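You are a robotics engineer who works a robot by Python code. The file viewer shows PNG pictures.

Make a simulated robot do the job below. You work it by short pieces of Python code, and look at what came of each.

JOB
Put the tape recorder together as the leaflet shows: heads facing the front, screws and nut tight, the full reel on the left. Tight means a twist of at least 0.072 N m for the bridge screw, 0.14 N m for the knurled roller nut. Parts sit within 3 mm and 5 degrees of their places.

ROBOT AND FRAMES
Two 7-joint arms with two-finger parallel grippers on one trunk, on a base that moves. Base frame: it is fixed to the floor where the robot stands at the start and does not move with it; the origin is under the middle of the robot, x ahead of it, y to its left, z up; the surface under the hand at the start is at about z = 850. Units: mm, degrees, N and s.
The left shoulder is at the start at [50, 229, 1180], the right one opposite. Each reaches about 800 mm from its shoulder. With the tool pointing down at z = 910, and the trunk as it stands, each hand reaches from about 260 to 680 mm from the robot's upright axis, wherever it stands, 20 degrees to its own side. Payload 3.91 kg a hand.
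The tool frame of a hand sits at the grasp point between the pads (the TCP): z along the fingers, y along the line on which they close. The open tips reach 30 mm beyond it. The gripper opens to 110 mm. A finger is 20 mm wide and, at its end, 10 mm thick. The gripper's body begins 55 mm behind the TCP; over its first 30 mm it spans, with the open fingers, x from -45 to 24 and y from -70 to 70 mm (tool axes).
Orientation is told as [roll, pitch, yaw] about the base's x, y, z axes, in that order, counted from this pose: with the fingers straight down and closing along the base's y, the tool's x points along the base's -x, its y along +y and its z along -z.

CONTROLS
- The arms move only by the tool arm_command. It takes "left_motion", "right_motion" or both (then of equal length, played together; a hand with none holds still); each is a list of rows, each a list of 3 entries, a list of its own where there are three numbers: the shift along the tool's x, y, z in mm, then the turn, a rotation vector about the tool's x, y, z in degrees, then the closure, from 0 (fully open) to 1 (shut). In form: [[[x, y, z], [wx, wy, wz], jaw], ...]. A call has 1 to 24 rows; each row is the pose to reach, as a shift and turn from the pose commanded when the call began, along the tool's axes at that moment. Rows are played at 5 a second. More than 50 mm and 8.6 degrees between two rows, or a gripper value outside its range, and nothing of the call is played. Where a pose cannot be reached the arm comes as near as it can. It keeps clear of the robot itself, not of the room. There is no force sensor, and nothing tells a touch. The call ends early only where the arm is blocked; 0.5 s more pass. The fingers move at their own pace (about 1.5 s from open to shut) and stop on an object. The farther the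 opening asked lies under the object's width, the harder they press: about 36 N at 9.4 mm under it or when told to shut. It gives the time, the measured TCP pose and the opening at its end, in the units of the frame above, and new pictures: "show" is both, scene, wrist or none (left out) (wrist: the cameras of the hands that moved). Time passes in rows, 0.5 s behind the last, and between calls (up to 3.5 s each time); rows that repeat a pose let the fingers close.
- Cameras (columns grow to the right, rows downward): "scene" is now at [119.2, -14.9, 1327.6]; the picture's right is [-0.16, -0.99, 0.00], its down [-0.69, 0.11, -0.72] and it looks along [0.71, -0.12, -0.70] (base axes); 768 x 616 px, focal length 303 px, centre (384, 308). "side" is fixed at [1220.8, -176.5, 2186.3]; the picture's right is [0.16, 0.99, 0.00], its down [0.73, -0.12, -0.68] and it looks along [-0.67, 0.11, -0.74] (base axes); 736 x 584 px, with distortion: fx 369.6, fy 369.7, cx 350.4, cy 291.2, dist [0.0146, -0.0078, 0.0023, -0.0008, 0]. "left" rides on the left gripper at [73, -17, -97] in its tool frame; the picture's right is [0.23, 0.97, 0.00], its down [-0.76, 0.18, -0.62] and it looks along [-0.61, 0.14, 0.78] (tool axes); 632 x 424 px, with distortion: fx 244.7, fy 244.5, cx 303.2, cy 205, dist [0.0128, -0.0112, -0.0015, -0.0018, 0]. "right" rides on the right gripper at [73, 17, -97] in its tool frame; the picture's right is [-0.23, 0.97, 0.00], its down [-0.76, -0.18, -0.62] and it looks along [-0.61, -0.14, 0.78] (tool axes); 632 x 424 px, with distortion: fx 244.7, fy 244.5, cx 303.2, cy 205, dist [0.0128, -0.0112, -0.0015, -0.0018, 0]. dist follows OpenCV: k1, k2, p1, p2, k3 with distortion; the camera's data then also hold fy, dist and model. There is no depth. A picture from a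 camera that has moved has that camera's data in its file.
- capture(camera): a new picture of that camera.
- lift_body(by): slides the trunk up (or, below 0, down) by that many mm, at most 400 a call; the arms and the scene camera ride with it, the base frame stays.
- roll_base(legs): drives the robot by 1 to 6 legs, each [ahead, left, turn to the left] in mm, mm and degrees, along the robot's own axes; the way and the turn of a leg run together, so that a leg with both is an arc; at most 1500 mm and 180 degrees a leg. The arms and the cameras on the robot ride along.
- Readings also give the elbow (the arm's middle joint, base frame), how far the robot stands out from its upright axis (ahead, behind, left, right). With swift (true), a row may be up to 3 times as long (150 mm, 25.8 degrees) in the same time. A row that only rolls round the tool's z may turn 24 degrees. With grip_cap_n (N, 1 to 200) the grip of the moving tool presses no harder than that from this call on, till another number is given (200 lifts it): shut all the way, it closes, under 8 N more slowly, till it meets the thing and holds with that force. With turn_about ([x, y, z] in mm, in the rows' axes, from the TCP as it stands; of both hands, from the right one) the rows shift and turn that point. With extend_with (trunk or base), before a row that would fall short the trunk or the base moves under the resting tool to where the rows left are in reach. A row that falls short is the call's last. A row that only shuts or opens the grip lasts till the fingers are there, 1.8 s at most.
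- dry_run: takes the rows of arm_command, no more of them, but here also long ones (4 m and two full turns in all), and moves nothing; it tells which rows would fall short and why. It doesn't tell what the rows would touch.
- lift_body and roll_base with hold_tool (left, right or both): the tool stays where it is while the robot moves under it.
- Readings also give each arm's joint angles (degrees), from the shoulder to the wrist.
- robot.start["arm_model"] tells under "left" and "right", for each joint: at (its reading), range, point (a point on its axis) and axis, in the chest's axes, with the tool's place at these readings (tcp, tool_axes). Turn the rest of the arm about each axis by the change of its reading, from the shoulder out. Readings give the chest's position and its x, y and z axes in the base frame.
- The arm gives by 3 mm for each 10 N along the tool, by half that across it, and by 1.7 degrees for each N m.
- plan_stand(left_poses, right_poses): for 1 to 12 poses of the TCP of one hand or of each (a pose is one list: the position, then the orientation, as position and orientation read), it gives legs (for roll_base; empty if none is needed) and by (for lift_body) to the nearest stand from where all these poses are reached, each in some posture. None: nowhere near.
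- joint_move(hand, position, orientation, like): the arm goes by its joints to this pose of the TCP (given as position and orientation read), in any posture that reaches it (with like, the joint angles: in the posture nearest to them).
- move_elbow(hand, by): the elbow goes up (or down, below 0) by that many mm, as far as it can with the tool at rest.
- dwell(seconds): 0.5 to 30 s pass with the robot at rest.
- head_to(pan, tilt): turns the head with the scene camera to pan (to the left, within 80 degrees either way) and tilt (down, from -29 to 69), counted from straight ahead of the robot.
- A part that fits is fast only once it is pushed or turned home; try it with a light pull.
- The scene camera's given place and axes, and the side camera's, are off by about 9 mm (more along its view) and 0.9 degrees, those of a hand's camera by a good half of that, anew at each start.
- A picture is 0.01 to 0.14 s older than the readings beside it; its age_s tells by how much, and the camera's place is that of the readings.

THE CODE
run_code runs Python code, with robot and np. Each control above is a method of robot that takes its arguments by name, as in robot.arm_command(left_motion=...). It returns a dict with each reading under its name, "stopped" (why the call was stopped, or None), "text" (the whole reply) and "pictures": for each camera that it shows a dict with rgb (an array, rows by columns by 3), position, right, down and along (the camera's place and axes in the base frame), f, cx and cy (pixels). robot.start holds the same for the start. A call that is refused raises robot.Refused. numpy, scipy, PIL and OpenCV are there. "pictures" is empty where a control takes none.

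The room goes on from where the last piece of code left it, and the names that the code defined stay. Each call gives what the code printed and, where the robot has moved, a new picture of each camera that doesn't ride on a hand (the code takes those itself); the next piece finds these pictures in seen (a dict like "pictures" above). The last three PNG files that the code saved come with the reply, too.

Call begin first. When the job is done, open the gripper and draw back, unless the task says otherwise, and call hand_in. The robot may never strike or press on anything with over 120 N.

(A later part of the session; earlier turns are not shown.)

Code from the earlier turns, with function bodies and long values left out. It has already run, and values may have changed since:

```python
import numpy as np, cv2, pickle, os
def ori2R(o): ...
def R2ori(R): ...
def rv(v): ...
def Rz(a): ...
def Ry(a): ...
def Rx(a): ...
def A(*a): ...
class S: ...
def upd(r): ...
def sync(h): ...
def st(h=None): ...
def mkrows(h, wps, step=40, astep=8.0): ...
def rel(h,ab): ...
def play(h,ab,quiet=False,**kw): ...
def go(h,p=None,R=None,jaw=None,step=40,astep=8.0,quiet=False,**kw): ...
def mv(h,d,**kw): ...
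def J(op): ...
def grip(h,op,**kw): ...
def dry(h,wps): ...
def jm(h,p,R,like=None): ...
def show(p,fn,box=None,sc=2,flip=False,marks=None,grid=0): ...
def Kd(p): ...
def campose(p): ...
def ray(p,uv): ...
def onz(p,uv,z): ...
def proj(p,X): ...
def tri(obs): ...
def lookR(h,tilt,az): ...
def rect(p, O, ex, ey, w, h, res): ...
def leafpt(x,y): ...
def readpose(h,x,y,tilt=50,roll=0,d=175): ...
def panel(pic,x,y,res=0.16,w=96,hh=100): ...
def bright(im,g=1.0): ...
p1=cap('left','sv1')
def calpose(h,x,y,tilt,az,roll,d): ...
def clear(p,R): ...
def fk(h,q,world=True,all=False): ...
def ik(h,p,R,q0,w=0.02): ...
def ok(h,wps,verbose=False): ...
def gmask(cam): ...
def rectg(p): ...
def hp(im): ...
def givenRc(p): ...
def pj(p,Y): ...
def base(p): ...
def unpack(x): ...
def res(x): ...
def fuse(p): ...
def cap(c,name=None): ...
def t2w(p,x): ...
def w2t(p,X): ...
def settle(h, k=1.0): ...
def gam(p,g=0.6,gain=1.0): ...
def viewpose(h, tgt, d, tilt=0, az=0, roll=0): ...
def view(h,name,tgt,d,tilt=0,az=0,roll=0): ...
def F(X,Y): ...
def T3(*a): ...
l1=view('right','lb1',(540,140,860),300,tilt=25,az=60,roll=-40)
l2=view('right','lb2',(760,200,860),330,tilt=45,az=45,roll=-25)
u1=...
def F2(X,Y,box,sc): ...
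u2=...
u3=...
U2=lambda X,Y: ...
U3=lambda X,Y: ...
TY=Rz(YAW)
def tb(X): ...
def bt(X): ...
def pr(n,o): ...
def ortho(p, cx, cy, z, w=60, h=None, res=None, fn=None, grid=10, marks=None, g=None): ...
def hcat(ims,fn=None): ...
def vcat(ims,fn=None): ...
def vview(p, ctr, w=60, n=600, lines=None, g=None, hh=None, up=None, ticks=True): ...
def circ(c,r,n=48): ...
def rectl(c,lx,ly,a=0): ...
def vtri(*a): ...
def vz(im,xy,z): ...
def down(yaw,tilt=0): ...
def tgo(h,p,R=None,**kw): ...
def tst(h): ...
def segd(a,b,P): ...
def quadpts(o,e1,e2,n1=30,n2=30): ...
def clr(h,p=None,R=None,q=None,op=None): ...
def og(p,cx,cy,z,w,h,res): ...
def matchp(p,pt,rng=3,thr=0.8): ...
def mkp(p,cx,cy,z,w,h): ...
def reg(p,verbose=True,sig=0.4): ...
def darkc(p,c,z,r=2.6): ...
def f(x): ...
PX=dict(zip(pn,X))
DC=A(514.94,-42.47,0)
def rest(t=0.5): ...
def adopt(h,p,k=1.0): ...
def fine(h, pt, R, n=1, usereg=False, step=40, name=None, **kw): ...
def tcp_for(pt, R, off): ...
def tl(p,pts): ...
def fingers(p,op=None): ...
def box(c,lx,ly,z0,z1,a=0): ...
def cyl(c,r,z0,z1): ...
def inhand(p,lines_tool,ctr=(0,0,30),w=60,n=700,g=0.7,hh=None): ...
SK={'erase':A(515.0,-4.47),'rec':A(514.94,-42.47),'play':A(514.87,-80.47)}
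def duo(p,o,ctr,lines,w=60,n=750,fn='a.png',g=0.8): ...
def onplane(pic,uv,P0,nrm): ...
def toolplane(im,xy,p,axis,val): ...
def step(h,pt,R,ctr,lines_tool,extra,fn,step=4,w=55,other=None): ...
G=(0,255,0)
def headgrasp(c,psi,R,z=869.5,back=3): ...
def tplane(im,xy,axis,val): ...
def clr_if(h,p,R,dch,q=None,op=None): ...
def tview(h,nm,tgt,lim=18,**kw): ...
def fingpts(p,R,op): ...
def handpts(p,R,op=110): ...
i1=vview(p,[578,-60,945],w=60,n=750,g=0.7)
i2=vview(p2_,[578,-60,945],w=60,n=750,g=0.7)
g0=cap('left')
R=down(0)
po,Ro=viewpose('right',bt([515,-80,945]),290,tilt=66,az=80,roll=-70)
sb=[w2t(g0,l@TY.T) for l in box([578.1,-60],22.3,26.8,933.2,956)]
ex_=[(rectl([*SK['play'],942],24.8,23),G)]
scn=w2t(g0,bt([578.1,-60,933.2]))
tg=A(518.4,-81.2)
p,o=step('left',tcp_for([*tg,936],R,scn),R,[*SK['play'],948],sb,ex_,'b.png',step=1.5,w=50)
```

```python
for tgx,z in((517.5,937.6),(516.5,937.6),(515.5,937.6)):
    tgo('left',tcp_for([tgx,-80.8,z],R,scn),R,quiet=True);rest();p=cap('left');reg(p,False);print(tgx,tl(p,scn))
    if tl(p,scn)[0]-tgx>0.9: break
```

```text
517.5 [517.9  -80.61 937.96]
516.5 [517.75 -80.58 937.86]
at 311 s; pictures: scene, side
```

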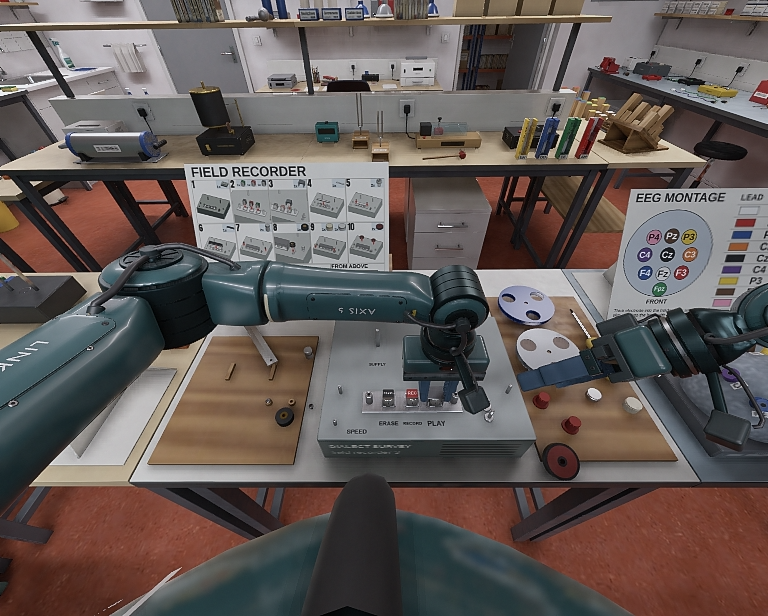

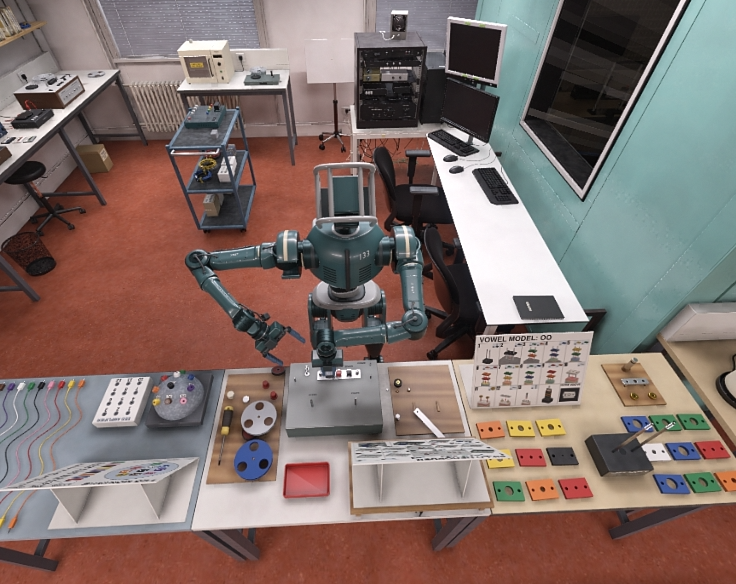

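```python
tgo('left',tcp_for([517.7,-80.7,936.8],R,scn),R,quiet=True)
grip('left',30,quiet=True)
mv('left',[0,0,45],step=8,quiet=True);rest()
p=cap('left');reg(p);o=cap('right');reg(o)
duo(p,o,[*SK['play'],950],box([518,-80.5],22.3,26.8,937.3,960.1),w=70,fn='b.png')
tgo('left',[560,150,1060],down(10),quiet=True,jaw=J(70));tst('left')
upd(robot.move_elbow(hand='left',by=40));tst('left')
BN=tb([671.63,163.11,869.6]);BF=tb([790.27,233.74,861.32]);BM=(BN+BF)/2;print(BN,BF,BM,np.degrees(np.arctan2(*(BF-BN)[[1,0]])))
b1=tview('left','br1',BM,d=230,tilt=15,az=38,roll=13)
b2=tview('left','br2',BM,d=230,tilt=40,az=110,roll=13)
hcat([vview(S.pics[k],BM,w=190,n=800,g=0.7) for k in('br1','br2') if k in S.pics],'a.png')
```

```text
reg ['ERASE', 'RECORD', 'PLAY', 'SPEED'] shift [ 0.89 -0.16 -0.51] px 0.06
reg ['RECORD', 'PLAY', 'TAKEUP'] shift [ 0.64 -0.14 -0.32] px 0.08
left table p [ 559.29  151.49 1061.4 ] aim [ 560.  150. 1060.] yaw 10.0 rp [-0.3  0.3] op 69.6 q [  83   41  -86  110  -94   92 -102] elb [ 429.  423. 1242.]
left table p [ 558.36  150.87 1060.9 ] aim [ 560.  150. 1060.] yaw 10.0 rp [-0.1  0.2] op 69.6 q [  95   41  -99  110  -88   83 -101] elb [ 432.  421. 1285.]
[646.11 245.44 869.6 ] [755.03 330.29 861.32] [700.57 287.86 865.46] 37.91662492815372
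br1 [707.71 294.01 991.05] 961 {'vowel': (76, 155), 'leaflet': (86, 42), 'shelf': (139, 53)}
br1 [738.1 204.7 992.4] [  85.   38.  -99.   65.  -86.   79. -116.] elbow [490.0, 351.0, 1249.2] err [ 0.7  -1.07 -1.35]
  now {'vowel': (75, 155), 'leaflet': (87, 43), 'shelf': (140, 54)}
br2 [715.39 245.84 983.26] 952 {'leaflet': (63, 25), 'shelf': (119, 41)}
br2 [739.5 155.4 984.8] [  87.   18. -110.   52.  -93.   91.  -36.] elbow [524.1, 248.2, 1249.0] err [ 0.92 -0.51 -1.54]
  now {'leaflet': (63, 26), 'shelf': (121, 43)}
at 321 s; pictures: scene, side, b.png, a.png
```

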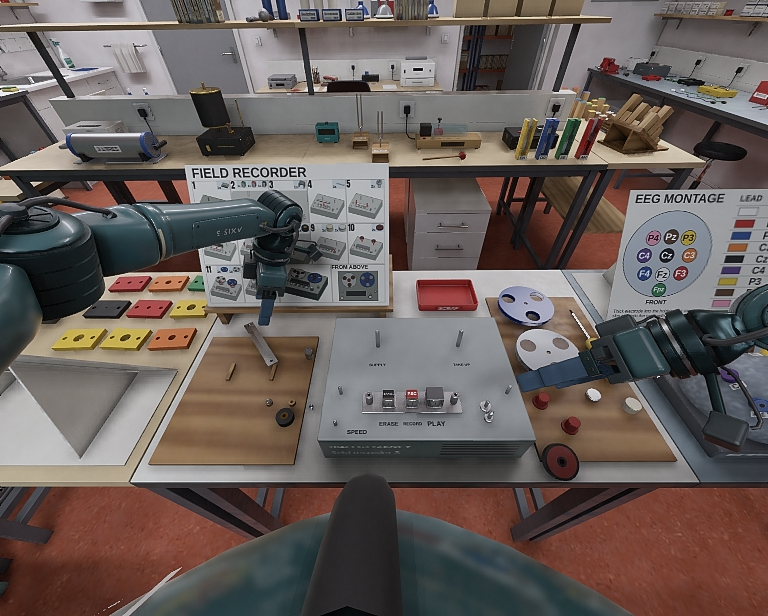

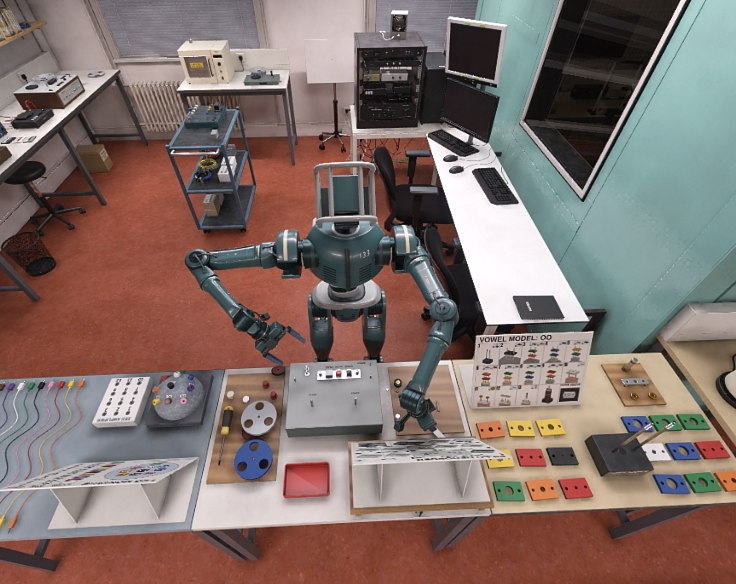

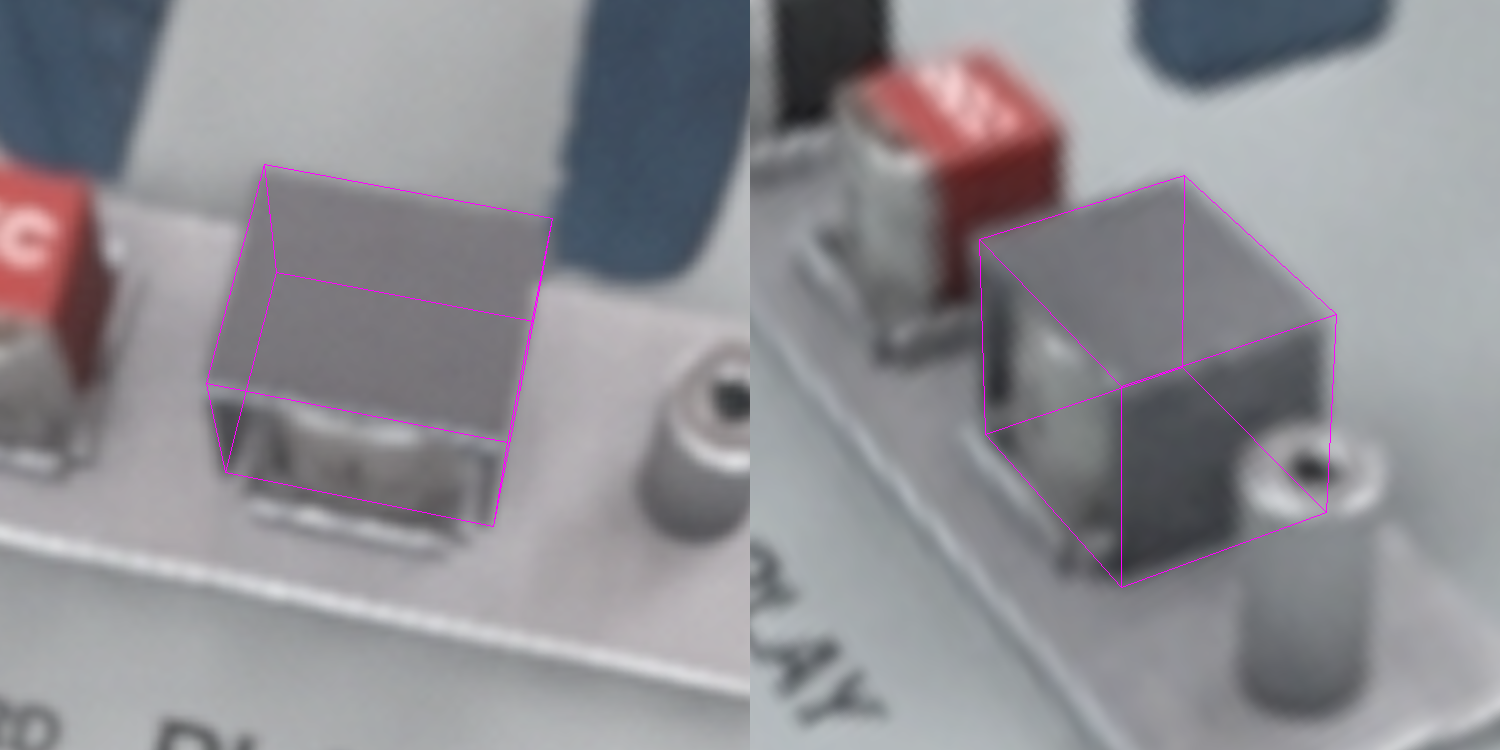

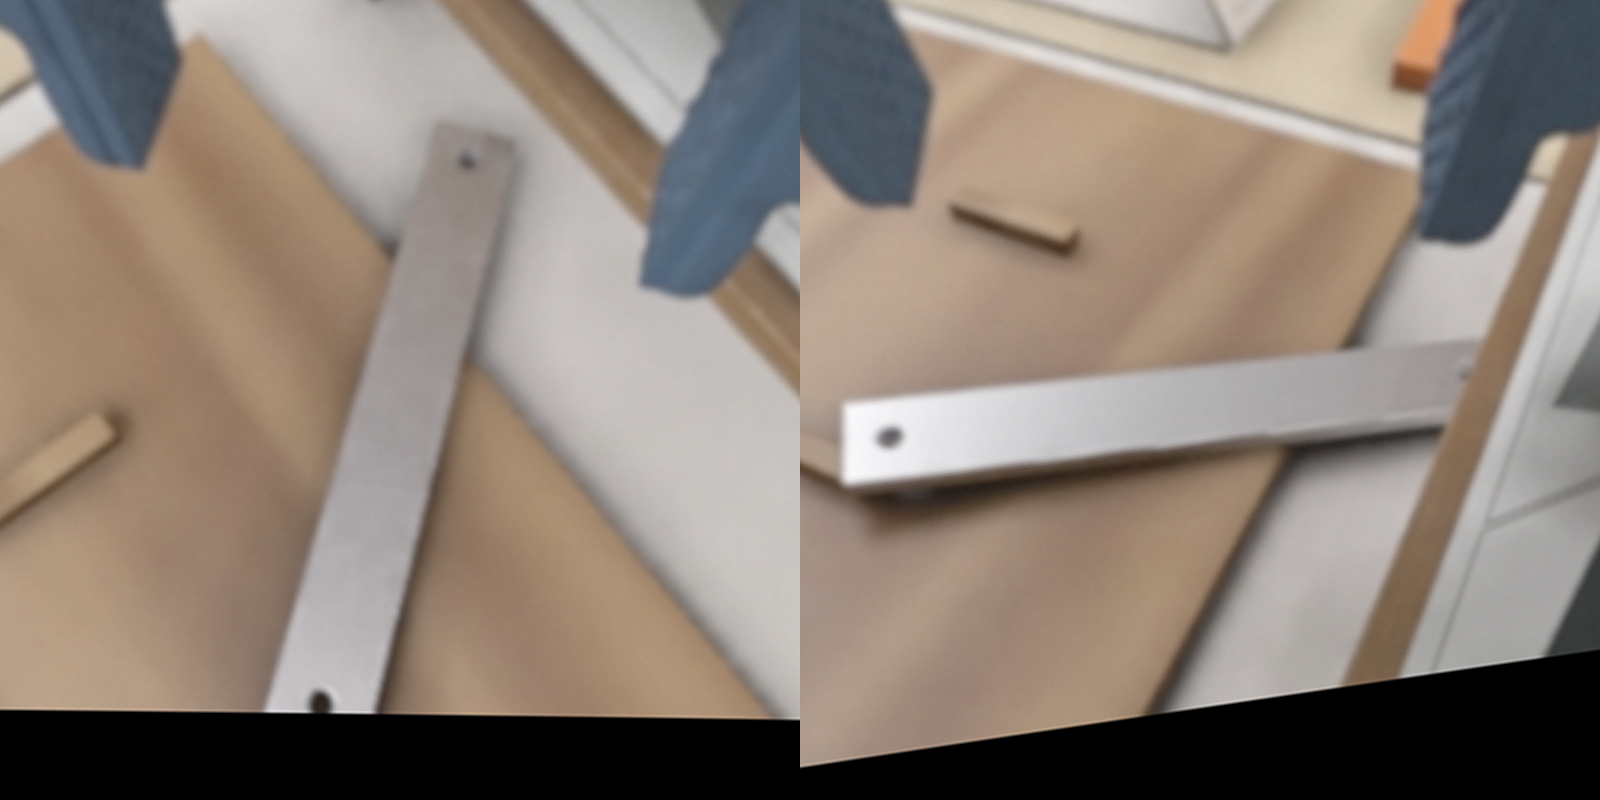

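```python
j1=vview(b1,BM,w=190,n=800,g=0.7);j2=vview(b2,BM,w=190,n=800,g=0.7)
Xn,e=tri([(b1,j1.uv(320,701)),(b2,j2.uv(89,437)),(p1,F(885,353)),(S.pics['sv2'],F(878,511)),(l1,F(831,156)),(l2,F(847,579)),(u1,F(921,401))]);print(tb(Xn),e)
Xf,e=tri([(b1,j1.uv(467,161)),(b2,j2.uv(666,370)),(p1,F(768,129)),(S.pics['sv2'],F(714,271)),(l2,F(775,337)),(u2,U2(467,497)),(u3,U3(282,427))]);print(tb(Xf),e,np.linalg.norm(Xf-Xn))
c1=tri([(b2,j2.uv(43,405)),(u1,F(925,433)),(S.pics['sv2'],F(861,557)),(l2,F(823,621))]);c2=tri([(b2,j2.uv(42,486)),(u1,F(995,412)),(S.pics['sv2'],F(935,531)),(l2,F(886,598))])
print(tb(c1[0]),c1[1],tb(c2[0]),c2[1],np.linalg.norm(c1[0]-c2[0]))
BN,BF=tb(Xn),tb(Xf)
k=vview(u1,tb(c1[0]),w=50,n=700,g=0.6,lines=[np.array([tb(c1[0])+A(0,0,-z),tb(c2[0])+A(0,0,-z)]) for z in(0,4,6)])
k2=vview(u3,BF,w=70,n=700,g=0.6);hcat([k,k2],'a.png')
```

```text
[645.21 245.02 870.92] [0.41 1.2  0.9  0.71 0.83 0.24 0.75]
[755.09 330.08 860.14] [0.94 0.68 1.06 0.41 1.16 0.44 1.52] 139.3674717552535
[630.49 247.76 871.69] [1.39 0.57 0.49 0.43] [643.86 230.4  870.66] [1.46 0.64 0.99 0.04] 21.93206687565604
at 321 s; pictures: a.png
```

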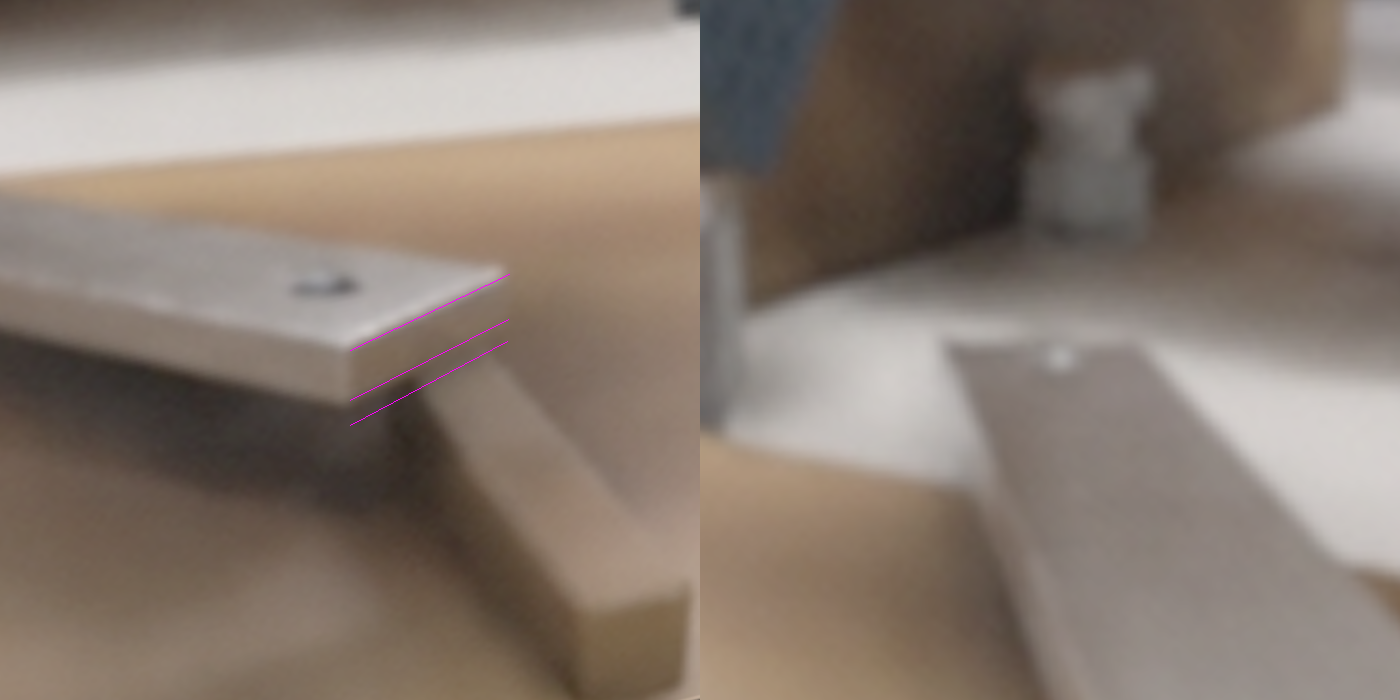

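```python
BM=(BN+BF)/2;dB=(BF-BN)/np.linalg.norm(BF-BN);azB=np.degrees(np.arctan2(dB[1],dB[0]));slB=np.degrees(np.arcsin(-dB[2]));print(BM,azB,slB)
Rb=down(azB,-slB)
pg=tcp_for(BM-dB*2,Rb,[0,0,24.8]);ph=pg-tb(Rb[:,2])*15
print(pg,clr('left',bt(pg),Rb,op=32),clr('left',bt(ph),Rb,op=32))
tgo('left',ph+A(-20,-15,50),Rb,quiet=True,jaw=J(32))
p=fine('left',ph,Rb,step=15);tst('left');print(clr('left'))
nB=-tb(Rb[:,2]);wB=np.cross(nB,dB)
def bridge_lines(M,d,w,n,L=80,W=11,T=4.5):
    top=np.array([M+d*a*L+w*b*W for a,b in((1,1),(1,-1),(-1,-1),(-1,1),(1,1))])
    t=np.linspace(0,2*np.pi,25)[:,None]
    return [top,top-n*T]+[M+d*s*70+2.3*(np.cos(t)*d+np.sin(t)*w) for s in(-1,1)]
bw=bridge_lines(BM,dB,wB,nB)
vview(p,BM,w=150,n=1000,lines=bw+fingers(p),g=0.7).save('a.png')
```

```text
[700.15 287.55 865.53] 37.74491748605359 4.437344739971539
[700.09 287.5  890.41] {'vowel': (42, 124), 'leaflet': (40, 6), 'shelf': (47, 30)} {'vowel': (46, 129), 'leaflet': (46, 7), 'shelf': (60, 30)}
 fine err [-1.16 -0.59  0.89] [-0.1  -0.04  0.16] 
 fine err [-0.23  1.57  0.19] [-0.1  -0.07  0.13] 
left table p [700.31 290.32 904.4 ] aim [701.01 288.21 905.36] yaw 37.9 rp [-0.1  4.5] op 31.6 q [  77   33 -101   56  -85   71 -121] elb [ 444.  389. 1203.]
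{'vowel': (47, 129), 'leaflet': (46, 7), 'shelf': (60, 29)}
at 327 s; pictures: scene, side, a.png
```

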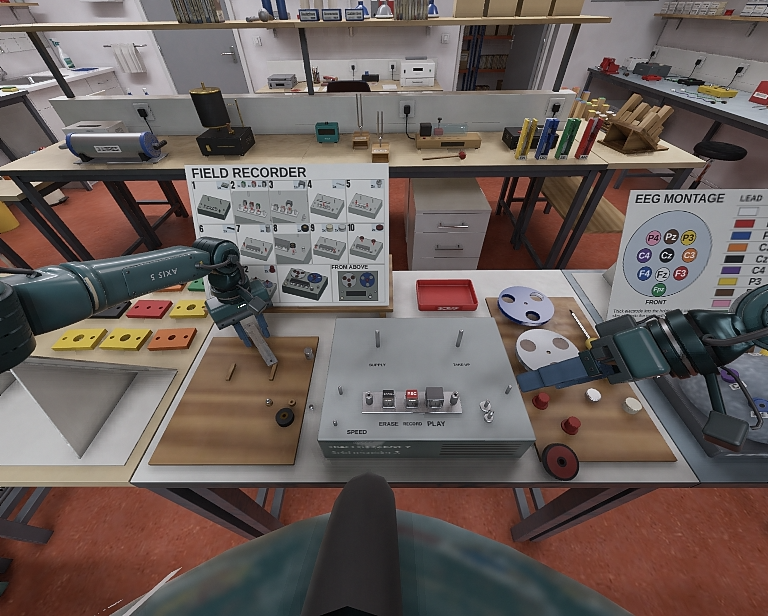

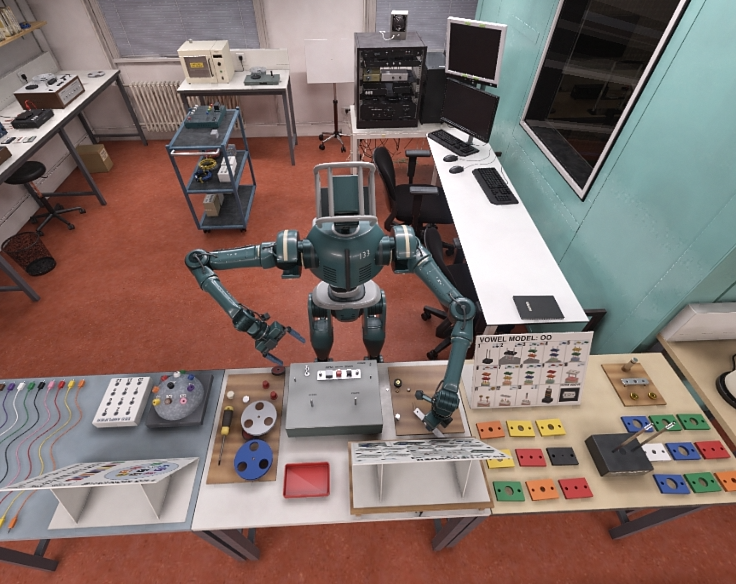

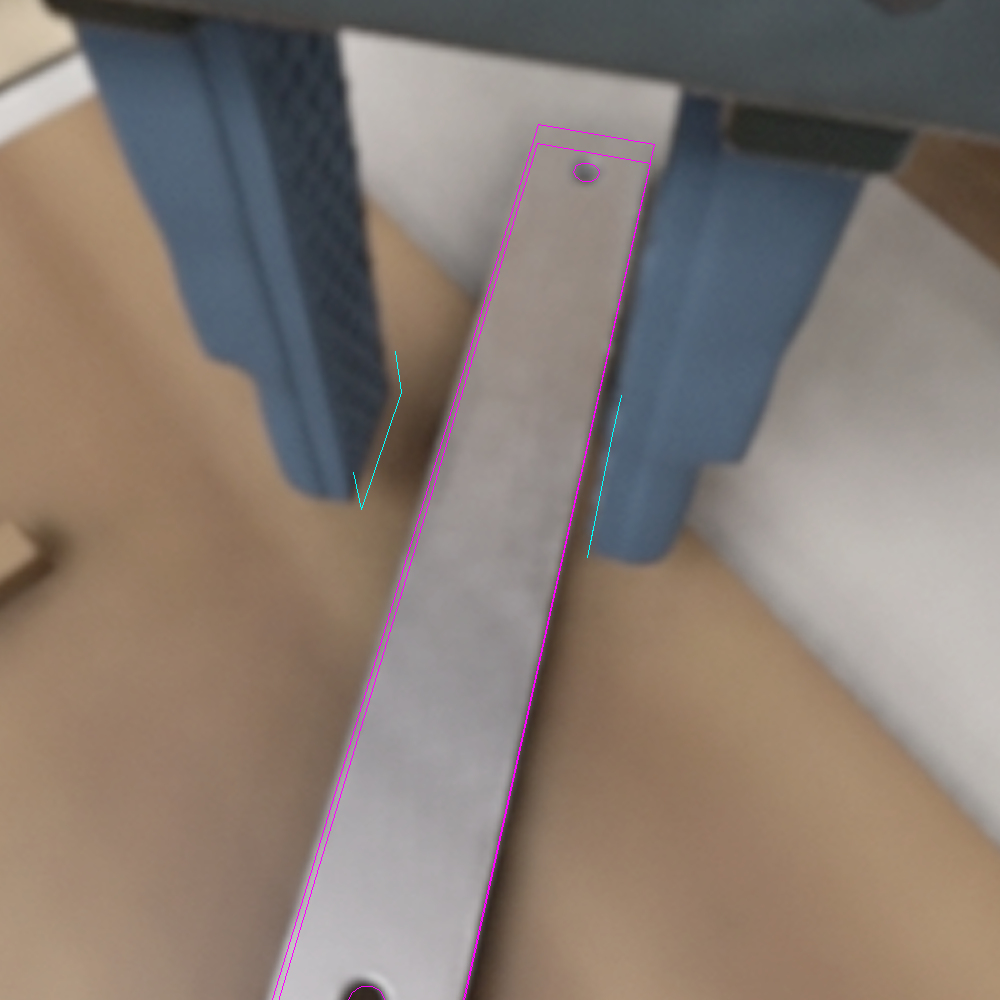

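```python
adopt('left',p,0.7)
tgo('left',pg,Rb,step=5,quiet=True);rest();g=cap('left');print(tb(g['tp'])-pg)
grip('left',0,grip_cap_n=200,quiet=True);rest();g0=cap('left');tst('left');print(tb(g0['tp'])-pg)
bl=[w2t(g0,l@TY.T) for l in bw]
tgo('left',pg+A(-2,-1,12),Rb,step=4,quiet=True)
tgo('left',pg+A(-40,-25,60),Rb,step=12,quiet=True);rest();g1=cap('left');tst('left')
hcat([vview(g,tl(g,[0,0,25]),w=150,n=800,lines=[tl(g,l) for l in bl],g=0.7) for g in(g0,g1)],'a.png')
```

```text
[ 0.37 -0.47 -0.08]
left table p [700.6  288.04 889.8 ] aim [700.09 287.5  890.41] yaw 37.4 rp [-0.1  4.5] op 20.7 q [  75   32 -101   54  -85   70 -122] elb [ 447.  381. 1197.]
[ 0.51 -0.47 -0.05]
left table p [659.84 262.67 950.5 ] aim [660.09 262.5  950.41] yaw 37.4 rp [0.  4.5] op 20.7 q [  82   41 -102   77  -88   74 -108] elb [ 426.  424. 1230.]
at 333 s; pictures: scene, side, a.png
```

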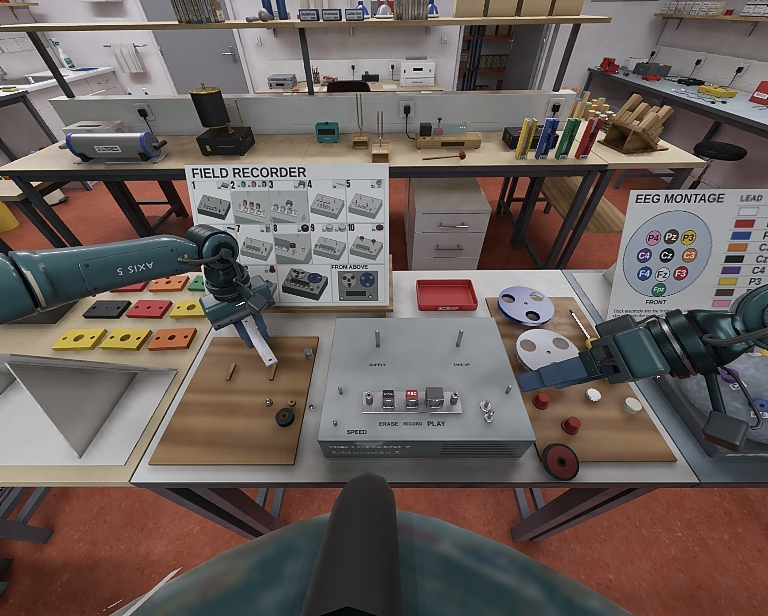

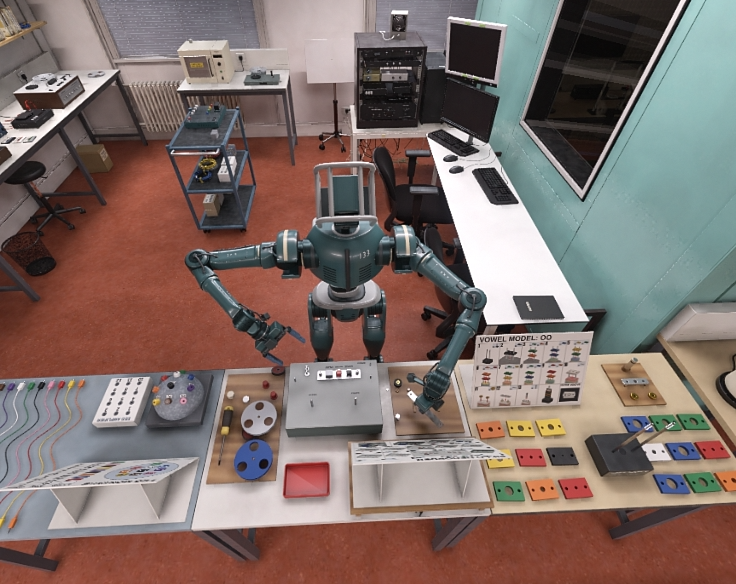

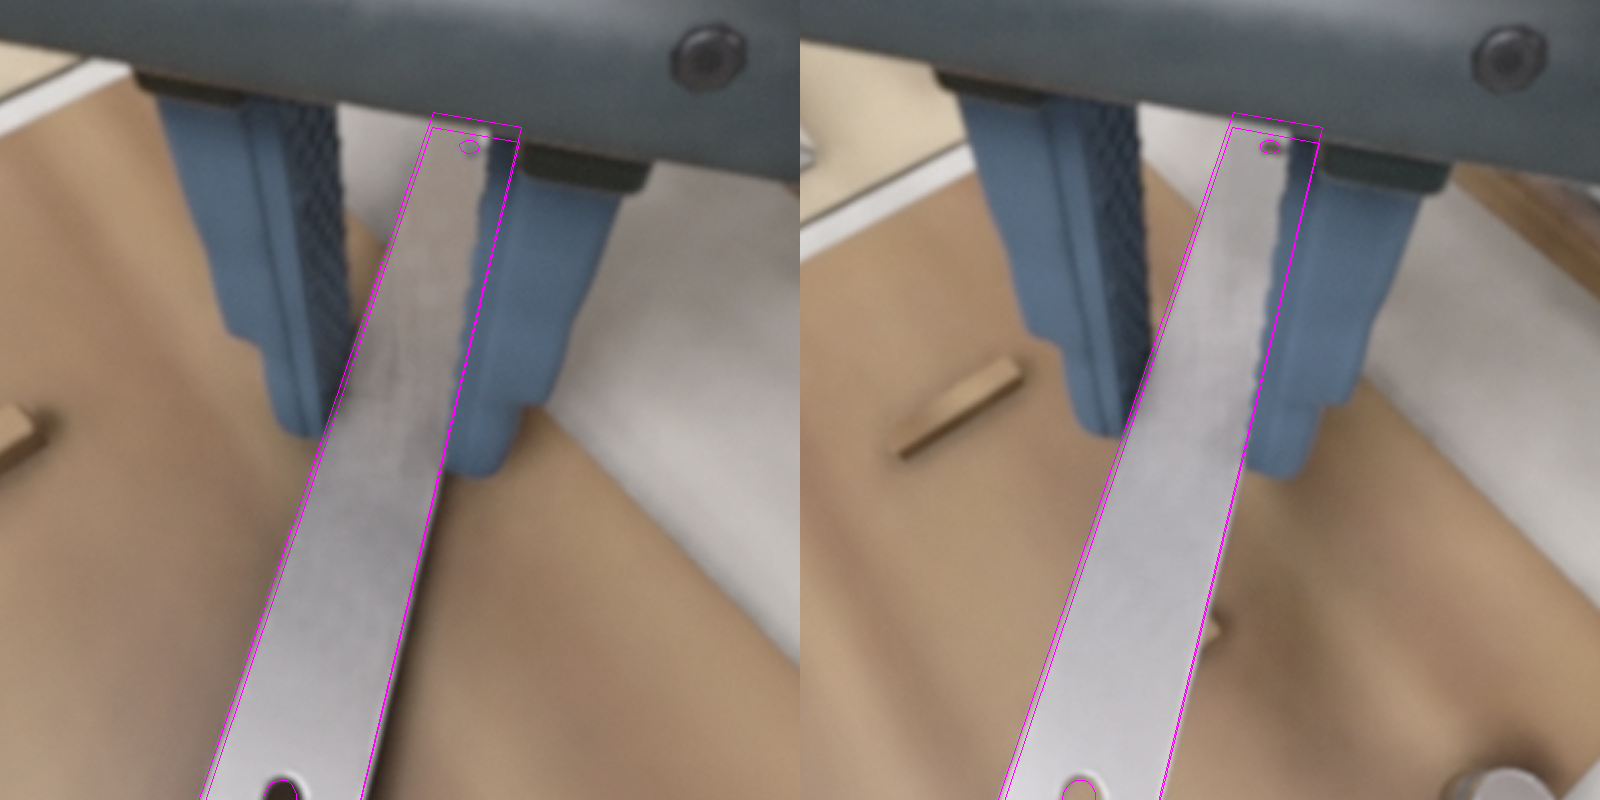

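```python
po,Ro=viewpose('right',bt([515,-60,960]),300,tilt=76,az=55,roll=-55)
print(tb(po),tb(handpts(po,Ro))[:,2].min(),tb(handpts(po,Ro))[:,1].max())
if ok('right',[(po,Ro)]): go('right',po,Ro,quiet=True)
tst('right')
bm=w2t(g0,bt(BM));print(bm)
R=down(90-0.1)
tgo('left',[600,180,1040],down(50),quiet=True)
tgo('left',[530,-20,1040],R,quiet=True)
p=fine('left',tcp_for([DC[0],DC[1],975],R,bm),R,usereg=True,step=15);tst('left')
o=cap('right');reg(o)
PL,PR=PX['postL'],PX['postR']
ex_=[(circ(c,r_),G) for c in(PL,PR) for r_ in(2.2,6)]
vcat([duo(p,o,c+A(0,0,7),[tl(p,l) for l in bl]+ex_,w=55,n=650,fn=None) for c in(PR,PL)],'a.png')
```

```text
[ 407.9  -189.82 1048.97] 989.8719740736082 -121.99212873349785
right hand would fall short: row 1 (row 1: joint 4 at its end (1 is at the shoulder); short by 31.0 mm and 9.0 degrees; the last pose is in reach with the trunk moved by -300.0 mm; with extend_with the robot looks for a place from which the rows are in reach)
right table p [ 476.61 -224.22 1070.6 ] aim [ 476.4  -224.15 1070.9 ] yaw 11.6 rp [ 39.1 -20.8] op 110.2 q [  82   89  -95  130  -66   47 -172] elb [ 218. -535. 1263.]
[-1.9   0.73 24.75]
 fine err [ 0.14  2.03 -1.18] [ 0.37  0.19 -0.31] reg
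 fine err [ 0.12 -0.27  0.3 ] [-0.16 -0.3   0.2 ] reg
left table p [ 516.02  -45.02 1001.  ] aim [515.67 -44.37 999.75] yaw 90.1 rp [-0.3  0.1] op 20.7 q [  88    6 -102   97  -93   78    1] elb [ 497.  247. 1254.]
reg ['RECORD', 'PLAY', 'TAKEUP'] shift [ 0.04  0.1  -0.41] px 0.08
at 338 s; pictures: scene, side, a.png
```

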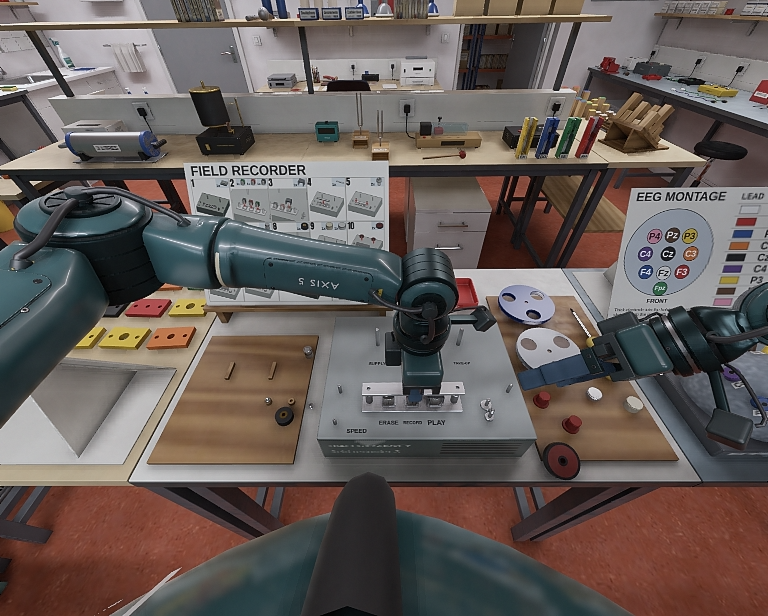

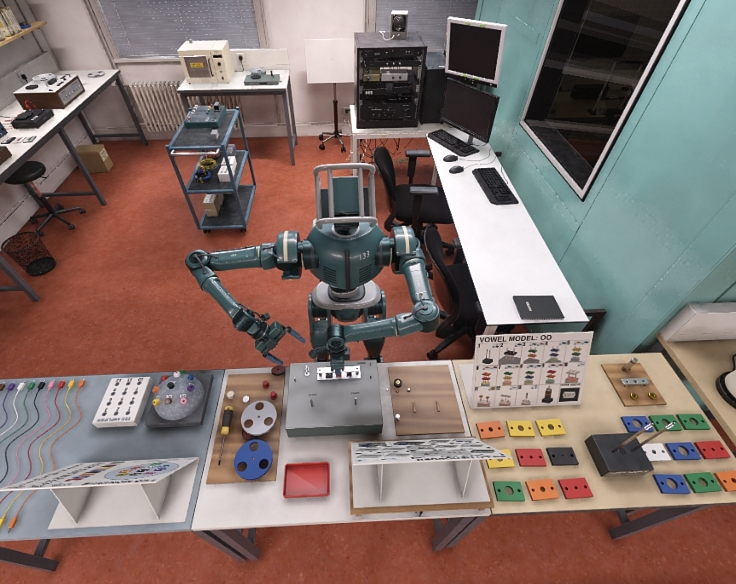

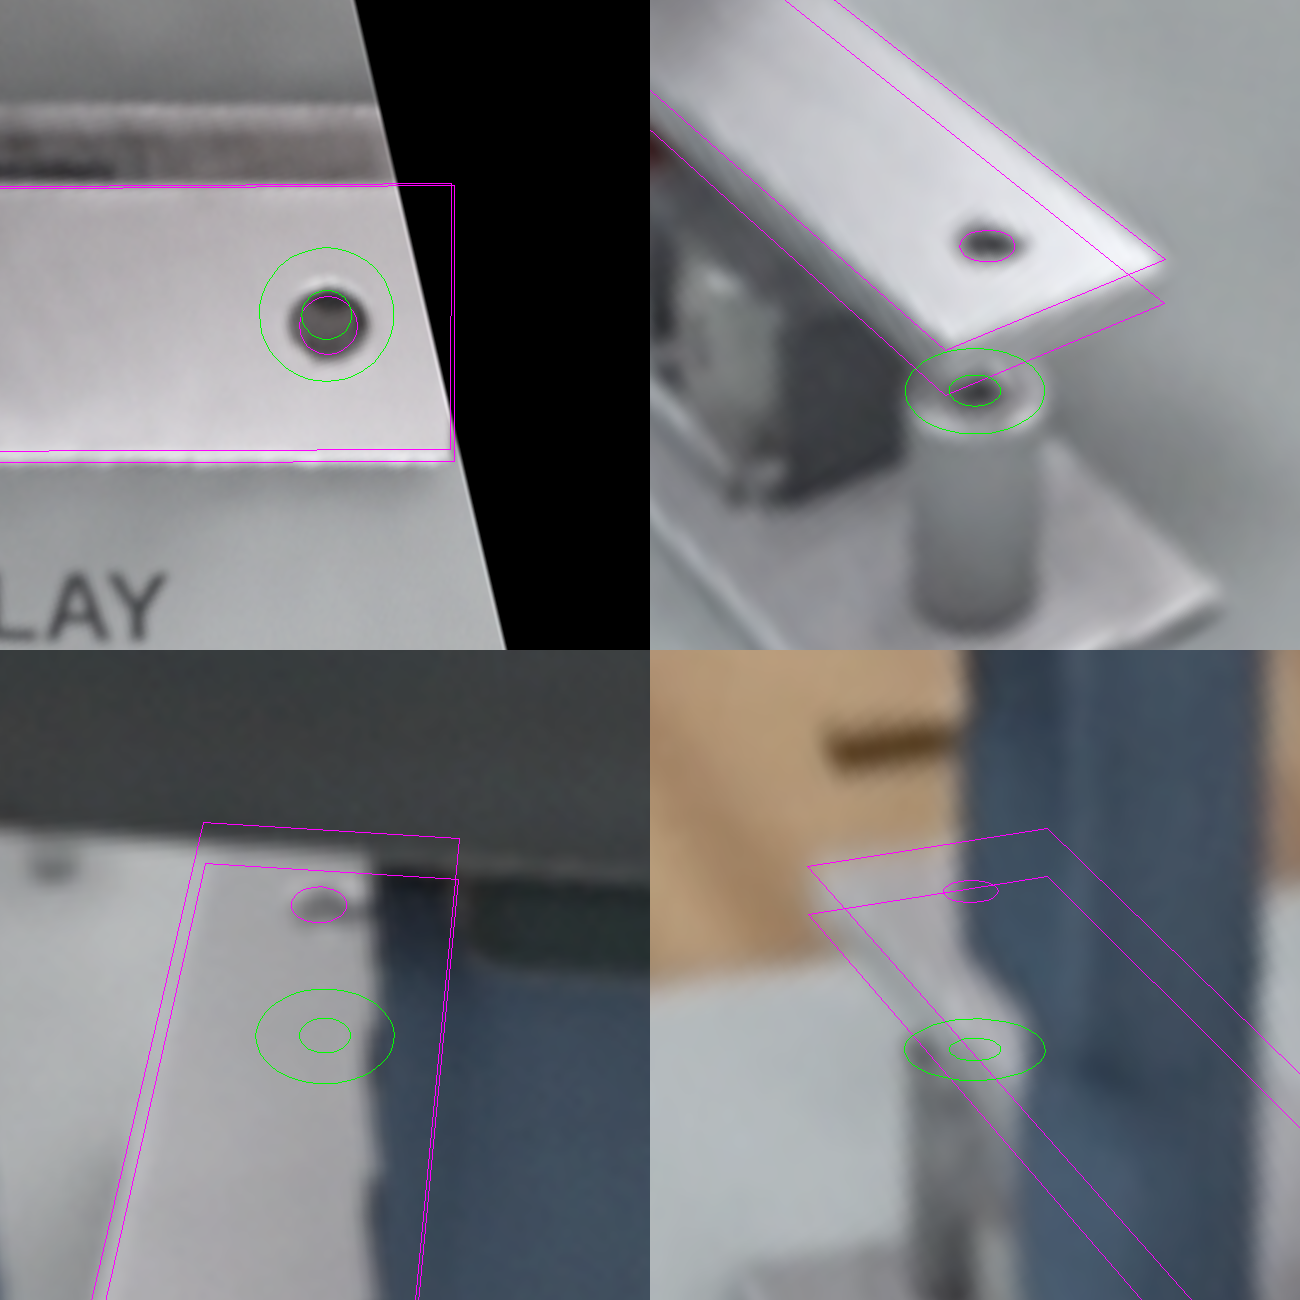

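```python
hn=w2t(g0,bt(BM-dB*70))+A(0,-0.15,0);hf=w2t(g0,bt(BM+dB*70))+A(0,-0.25,0)
def bridge_err(p):
    a,b=tl(p,hn),tl(p,hf);m=(a+b)/2
    yaw=np.degrees(np.arctan2(*(b-a)[[1,0]])-np.arctan2(*(PL-PR)[[1,0]]));roll=np.degrees((b[2]-a[2])/140)
    return m,yaw,roll,a-PR,b-PL
def bridge_to(p,z,usez=True):
    m,yaw,roll,ea,eb=bridge_err(p)
    d=A(*((PL+PR)/2)[:2],z)-m
    Rn=Rz(-yaw)@(rv(bt([-roll,0,0])) if usez else np.eye(3))@S.cR['left']
    go('left',S.cp['left']+bt(d),Rn,step=4,quiet=True);rest();p=cap('left');x=reg(p,False)
    print(bridge_err(p),x is not None);return p
print(bridge_err(p))
p=bridge_to(p,967.5);p=bridge_to(p,966.3)
```

```text
(array([515.39, -42.8 , 975.29]), np.float64(0.5445711276009405), np.float64(-0.07545842420653488), array([ 1.11, -0.42, 15.03]), array([-0.22, -0.24, 14.9 ]))
(array([515.16, -42.79, 967.61]), np.float64(0.006058677651611347), np.float64(-0.07884666249235327), array([ 0.23, -0.41,  7.35]), array([ 0.21, -0.23,  7.22])) True
(array([515.21, -42.8 , 966.49]), np.float64(-0.00394227647431037), np.float64(-0.06282094456700377), array([ 0.27, -0.42,  6.21]), array([ 0.28, -0.25,  6.11])) True
at 340 s; pictures: scene, side
```

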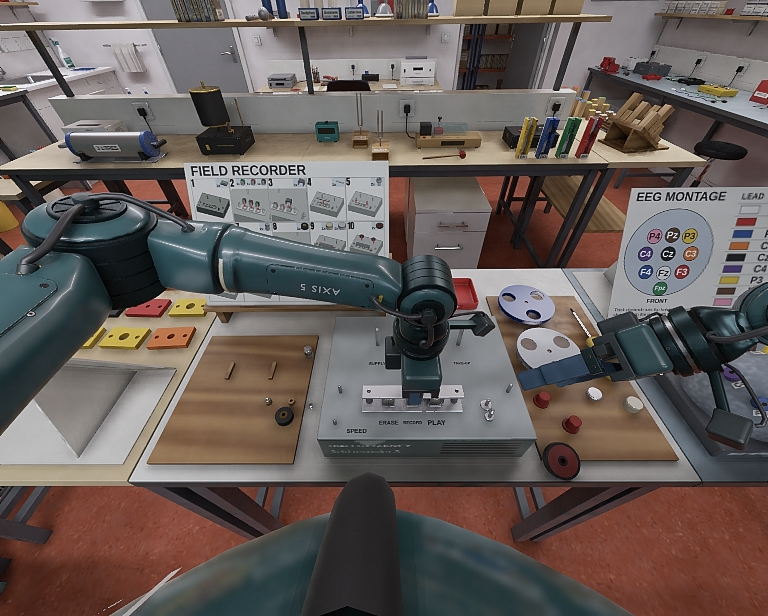

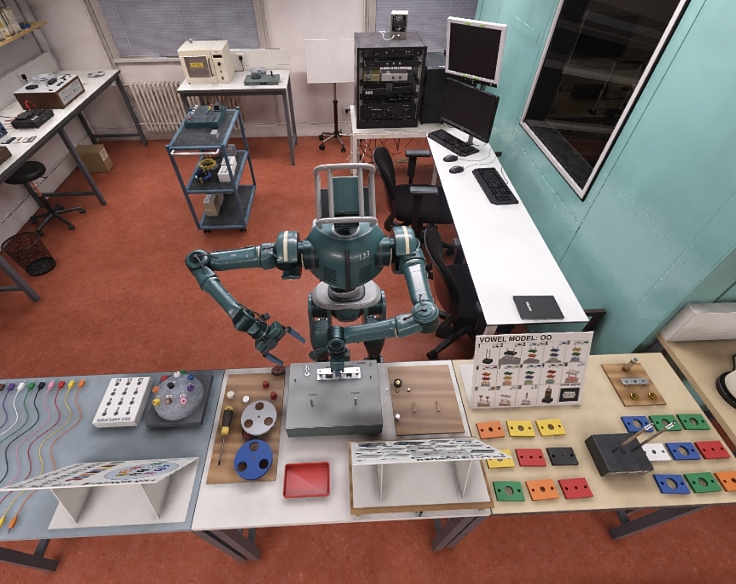

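```python
p=bridge_to(p,965.6);p=bridge_to(p,964.2,False)
o=cap('right');reg(o)
duo(p,o,PR+A(0,0,2),[tl(p,l) for l in bl]+ex_,w=40,n=750)
```

```text
(array([515.17, -42.83, 965.72]), np.float64(-0.0035380994193378893), np.float64(0.013987519334165397), array([ 0.23, -0.45,  5.35]), array([ 0.24, -0.27,  5.44])) True
(array([514.63, -42.36, 965.69]), np.float64(-0.0006188511821693718), np.float64(-0.03756056188670727), array([-0.31,  0.02,  5.39]), array([-0.31,  0.2 ,  5.35])) True
reg ['RECORD', 'PLAY', 'SUPPLY', 'TAKEUP'] shift [ 0.22  0.07 -0.28] px 0.09
at 342 s; pictures: scene, side, a.png
```

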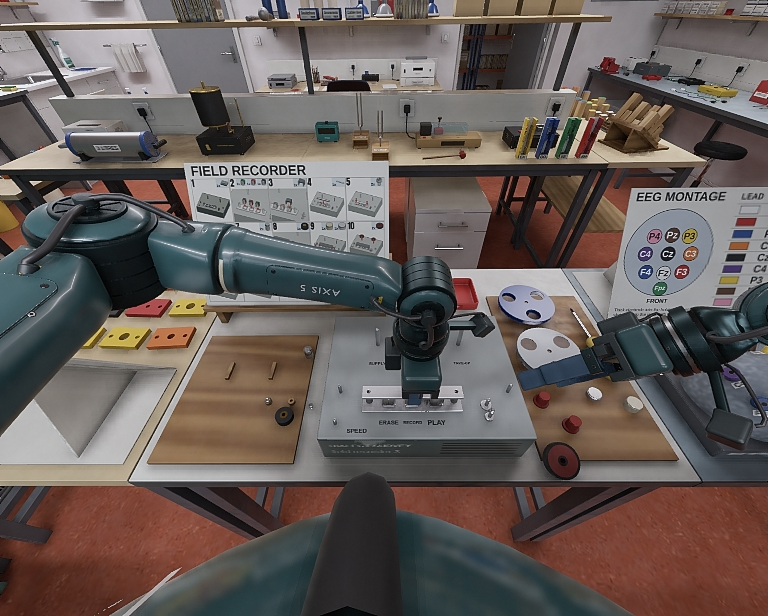

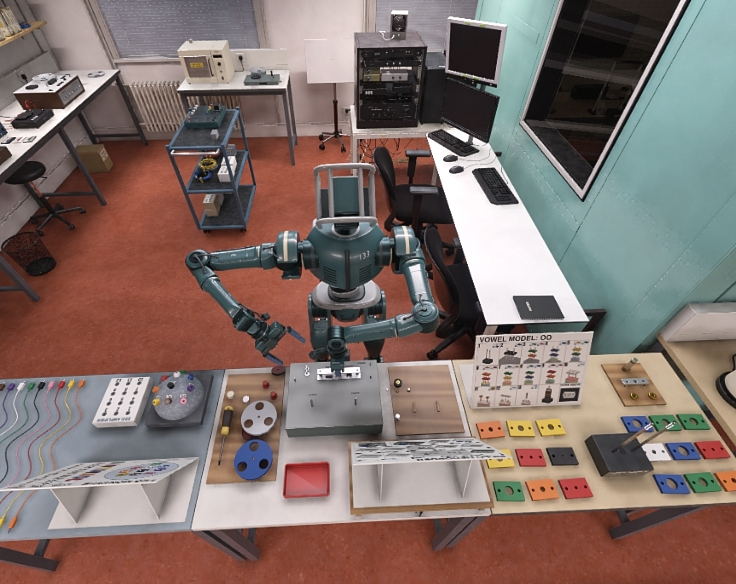

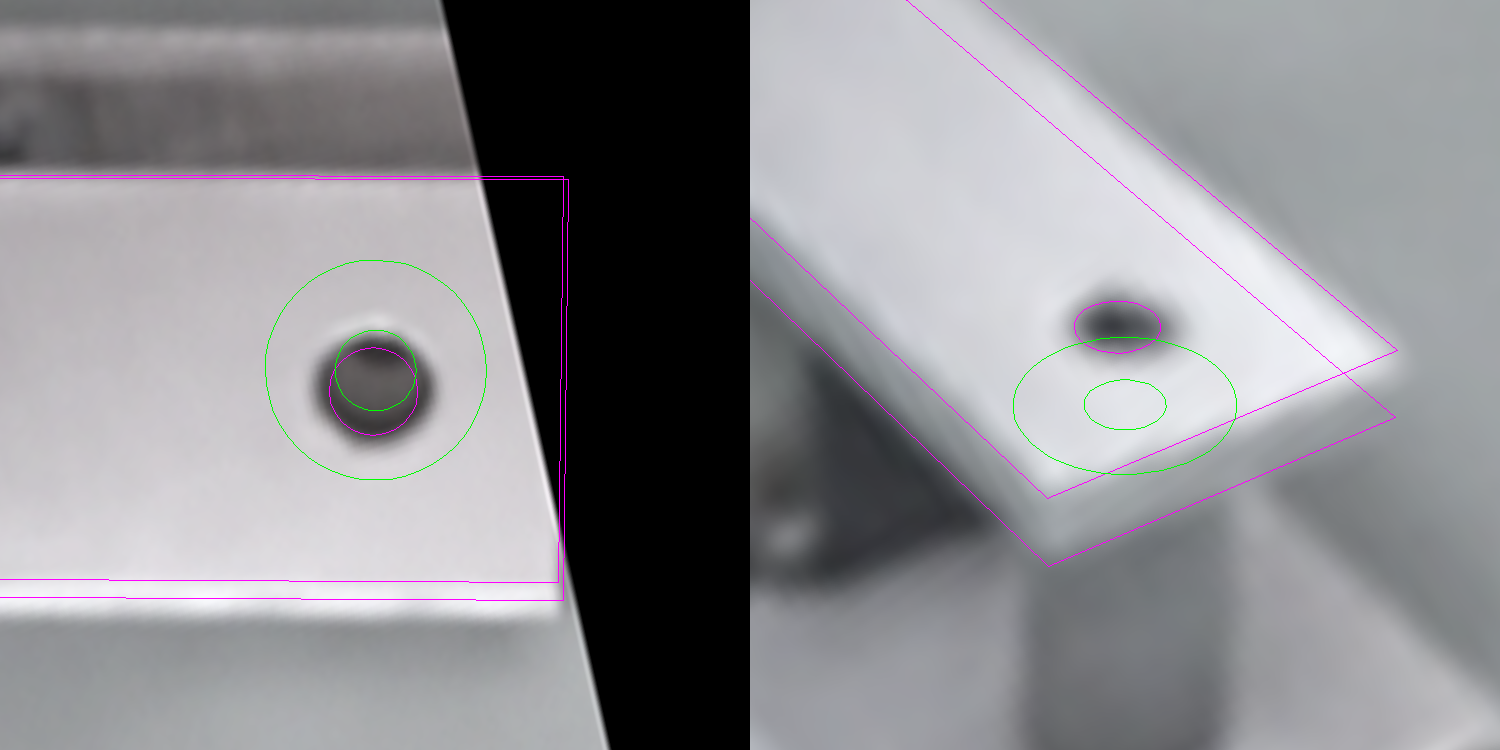

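```python
mv('left',[0,0,0.8],quiet=True);grip('left',32,quiet=True)
mv('left',[0,0,40],step=8,quiet=True)
tgo('left',[530,-42,1040],down(10),jaw=0,quiet=True)
def holes(pics,z=965.6):
    for q in pics:
        out=[]
        for c in(PL,PR):
            uv=darkc(q,c[:2],z,r=3.4)
            out.append(None if uv is None else (tb(onz(q,uv,z))-c)[:2])
        print(out)
v=tview('left','bh1',[505,-42.5,960],d=200,tilt=8,az=0,roll=13);reg(v);holes([v])
hcat([ortho(v,c[0],c[1],965.6,w=30,res=0.06,grid=5,marks=[[c[0],c[1],3]]) for c in(PL,PR)],'b.png')
SC1=A(553.5,226,868);SC2=A(548.4,144,855)
v1=tview('left','sc1',[551,185,860],d=190,tilt=15,az=0,roll=13)
v2=tview('left','sc2',[551,185,860],d=190,tilt=50,az=0,roll=13)
vcat([hcat([vview(q,c,w=35,n=500,g=0.7) for q in(v1,v2,l1)]) for c in(SC1-A(0,0,4),SC2)],'a.png')
```

```text
bh1 [ 533.6   -40.07 1053.85] 1023 {}
bh1 [ 523.6 -107.3 1054.4] [ 90.   7. -94.  89. -81.  87. -99.] elbow [528.2, 189.9, 1266.1] err [ 0.86  1.12 -0.55]
  now {}
reg ['ERASE', 'RECORD', 'PLAY', 'SPEED', 'SUPPLY'] shift [ 0.6  -0.39 -0.22] px 0.06
[array([-0.58, -0.1 ]), array([-0.53,  0.05])]
sc1 [570.47 188.09 946.98] 917 {'vowel': (63, 187)}
sc1 [584.5 100.5 959. ] [  83.   44. -103.  104.  -96.   71. -120.] elbow [471.3, 378.2, 1233.3] err [  4.94  15.12 -12.02]
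  now {'vowel': (67, 198)}
sc2 [517.06 188.09 942.41] 912 {'vowel': (69, 190)}
sc2 [536.1 120.7 942.4] [  77.   52. -114.  133. -155.   73.  -82.] elbow [438.3, 418.1, 1206.6] err [0.35 1.57 0.01]
  now {'vowel': (65, 192)}
at 351 s; pictures: scene, side, b.png, a.png
```

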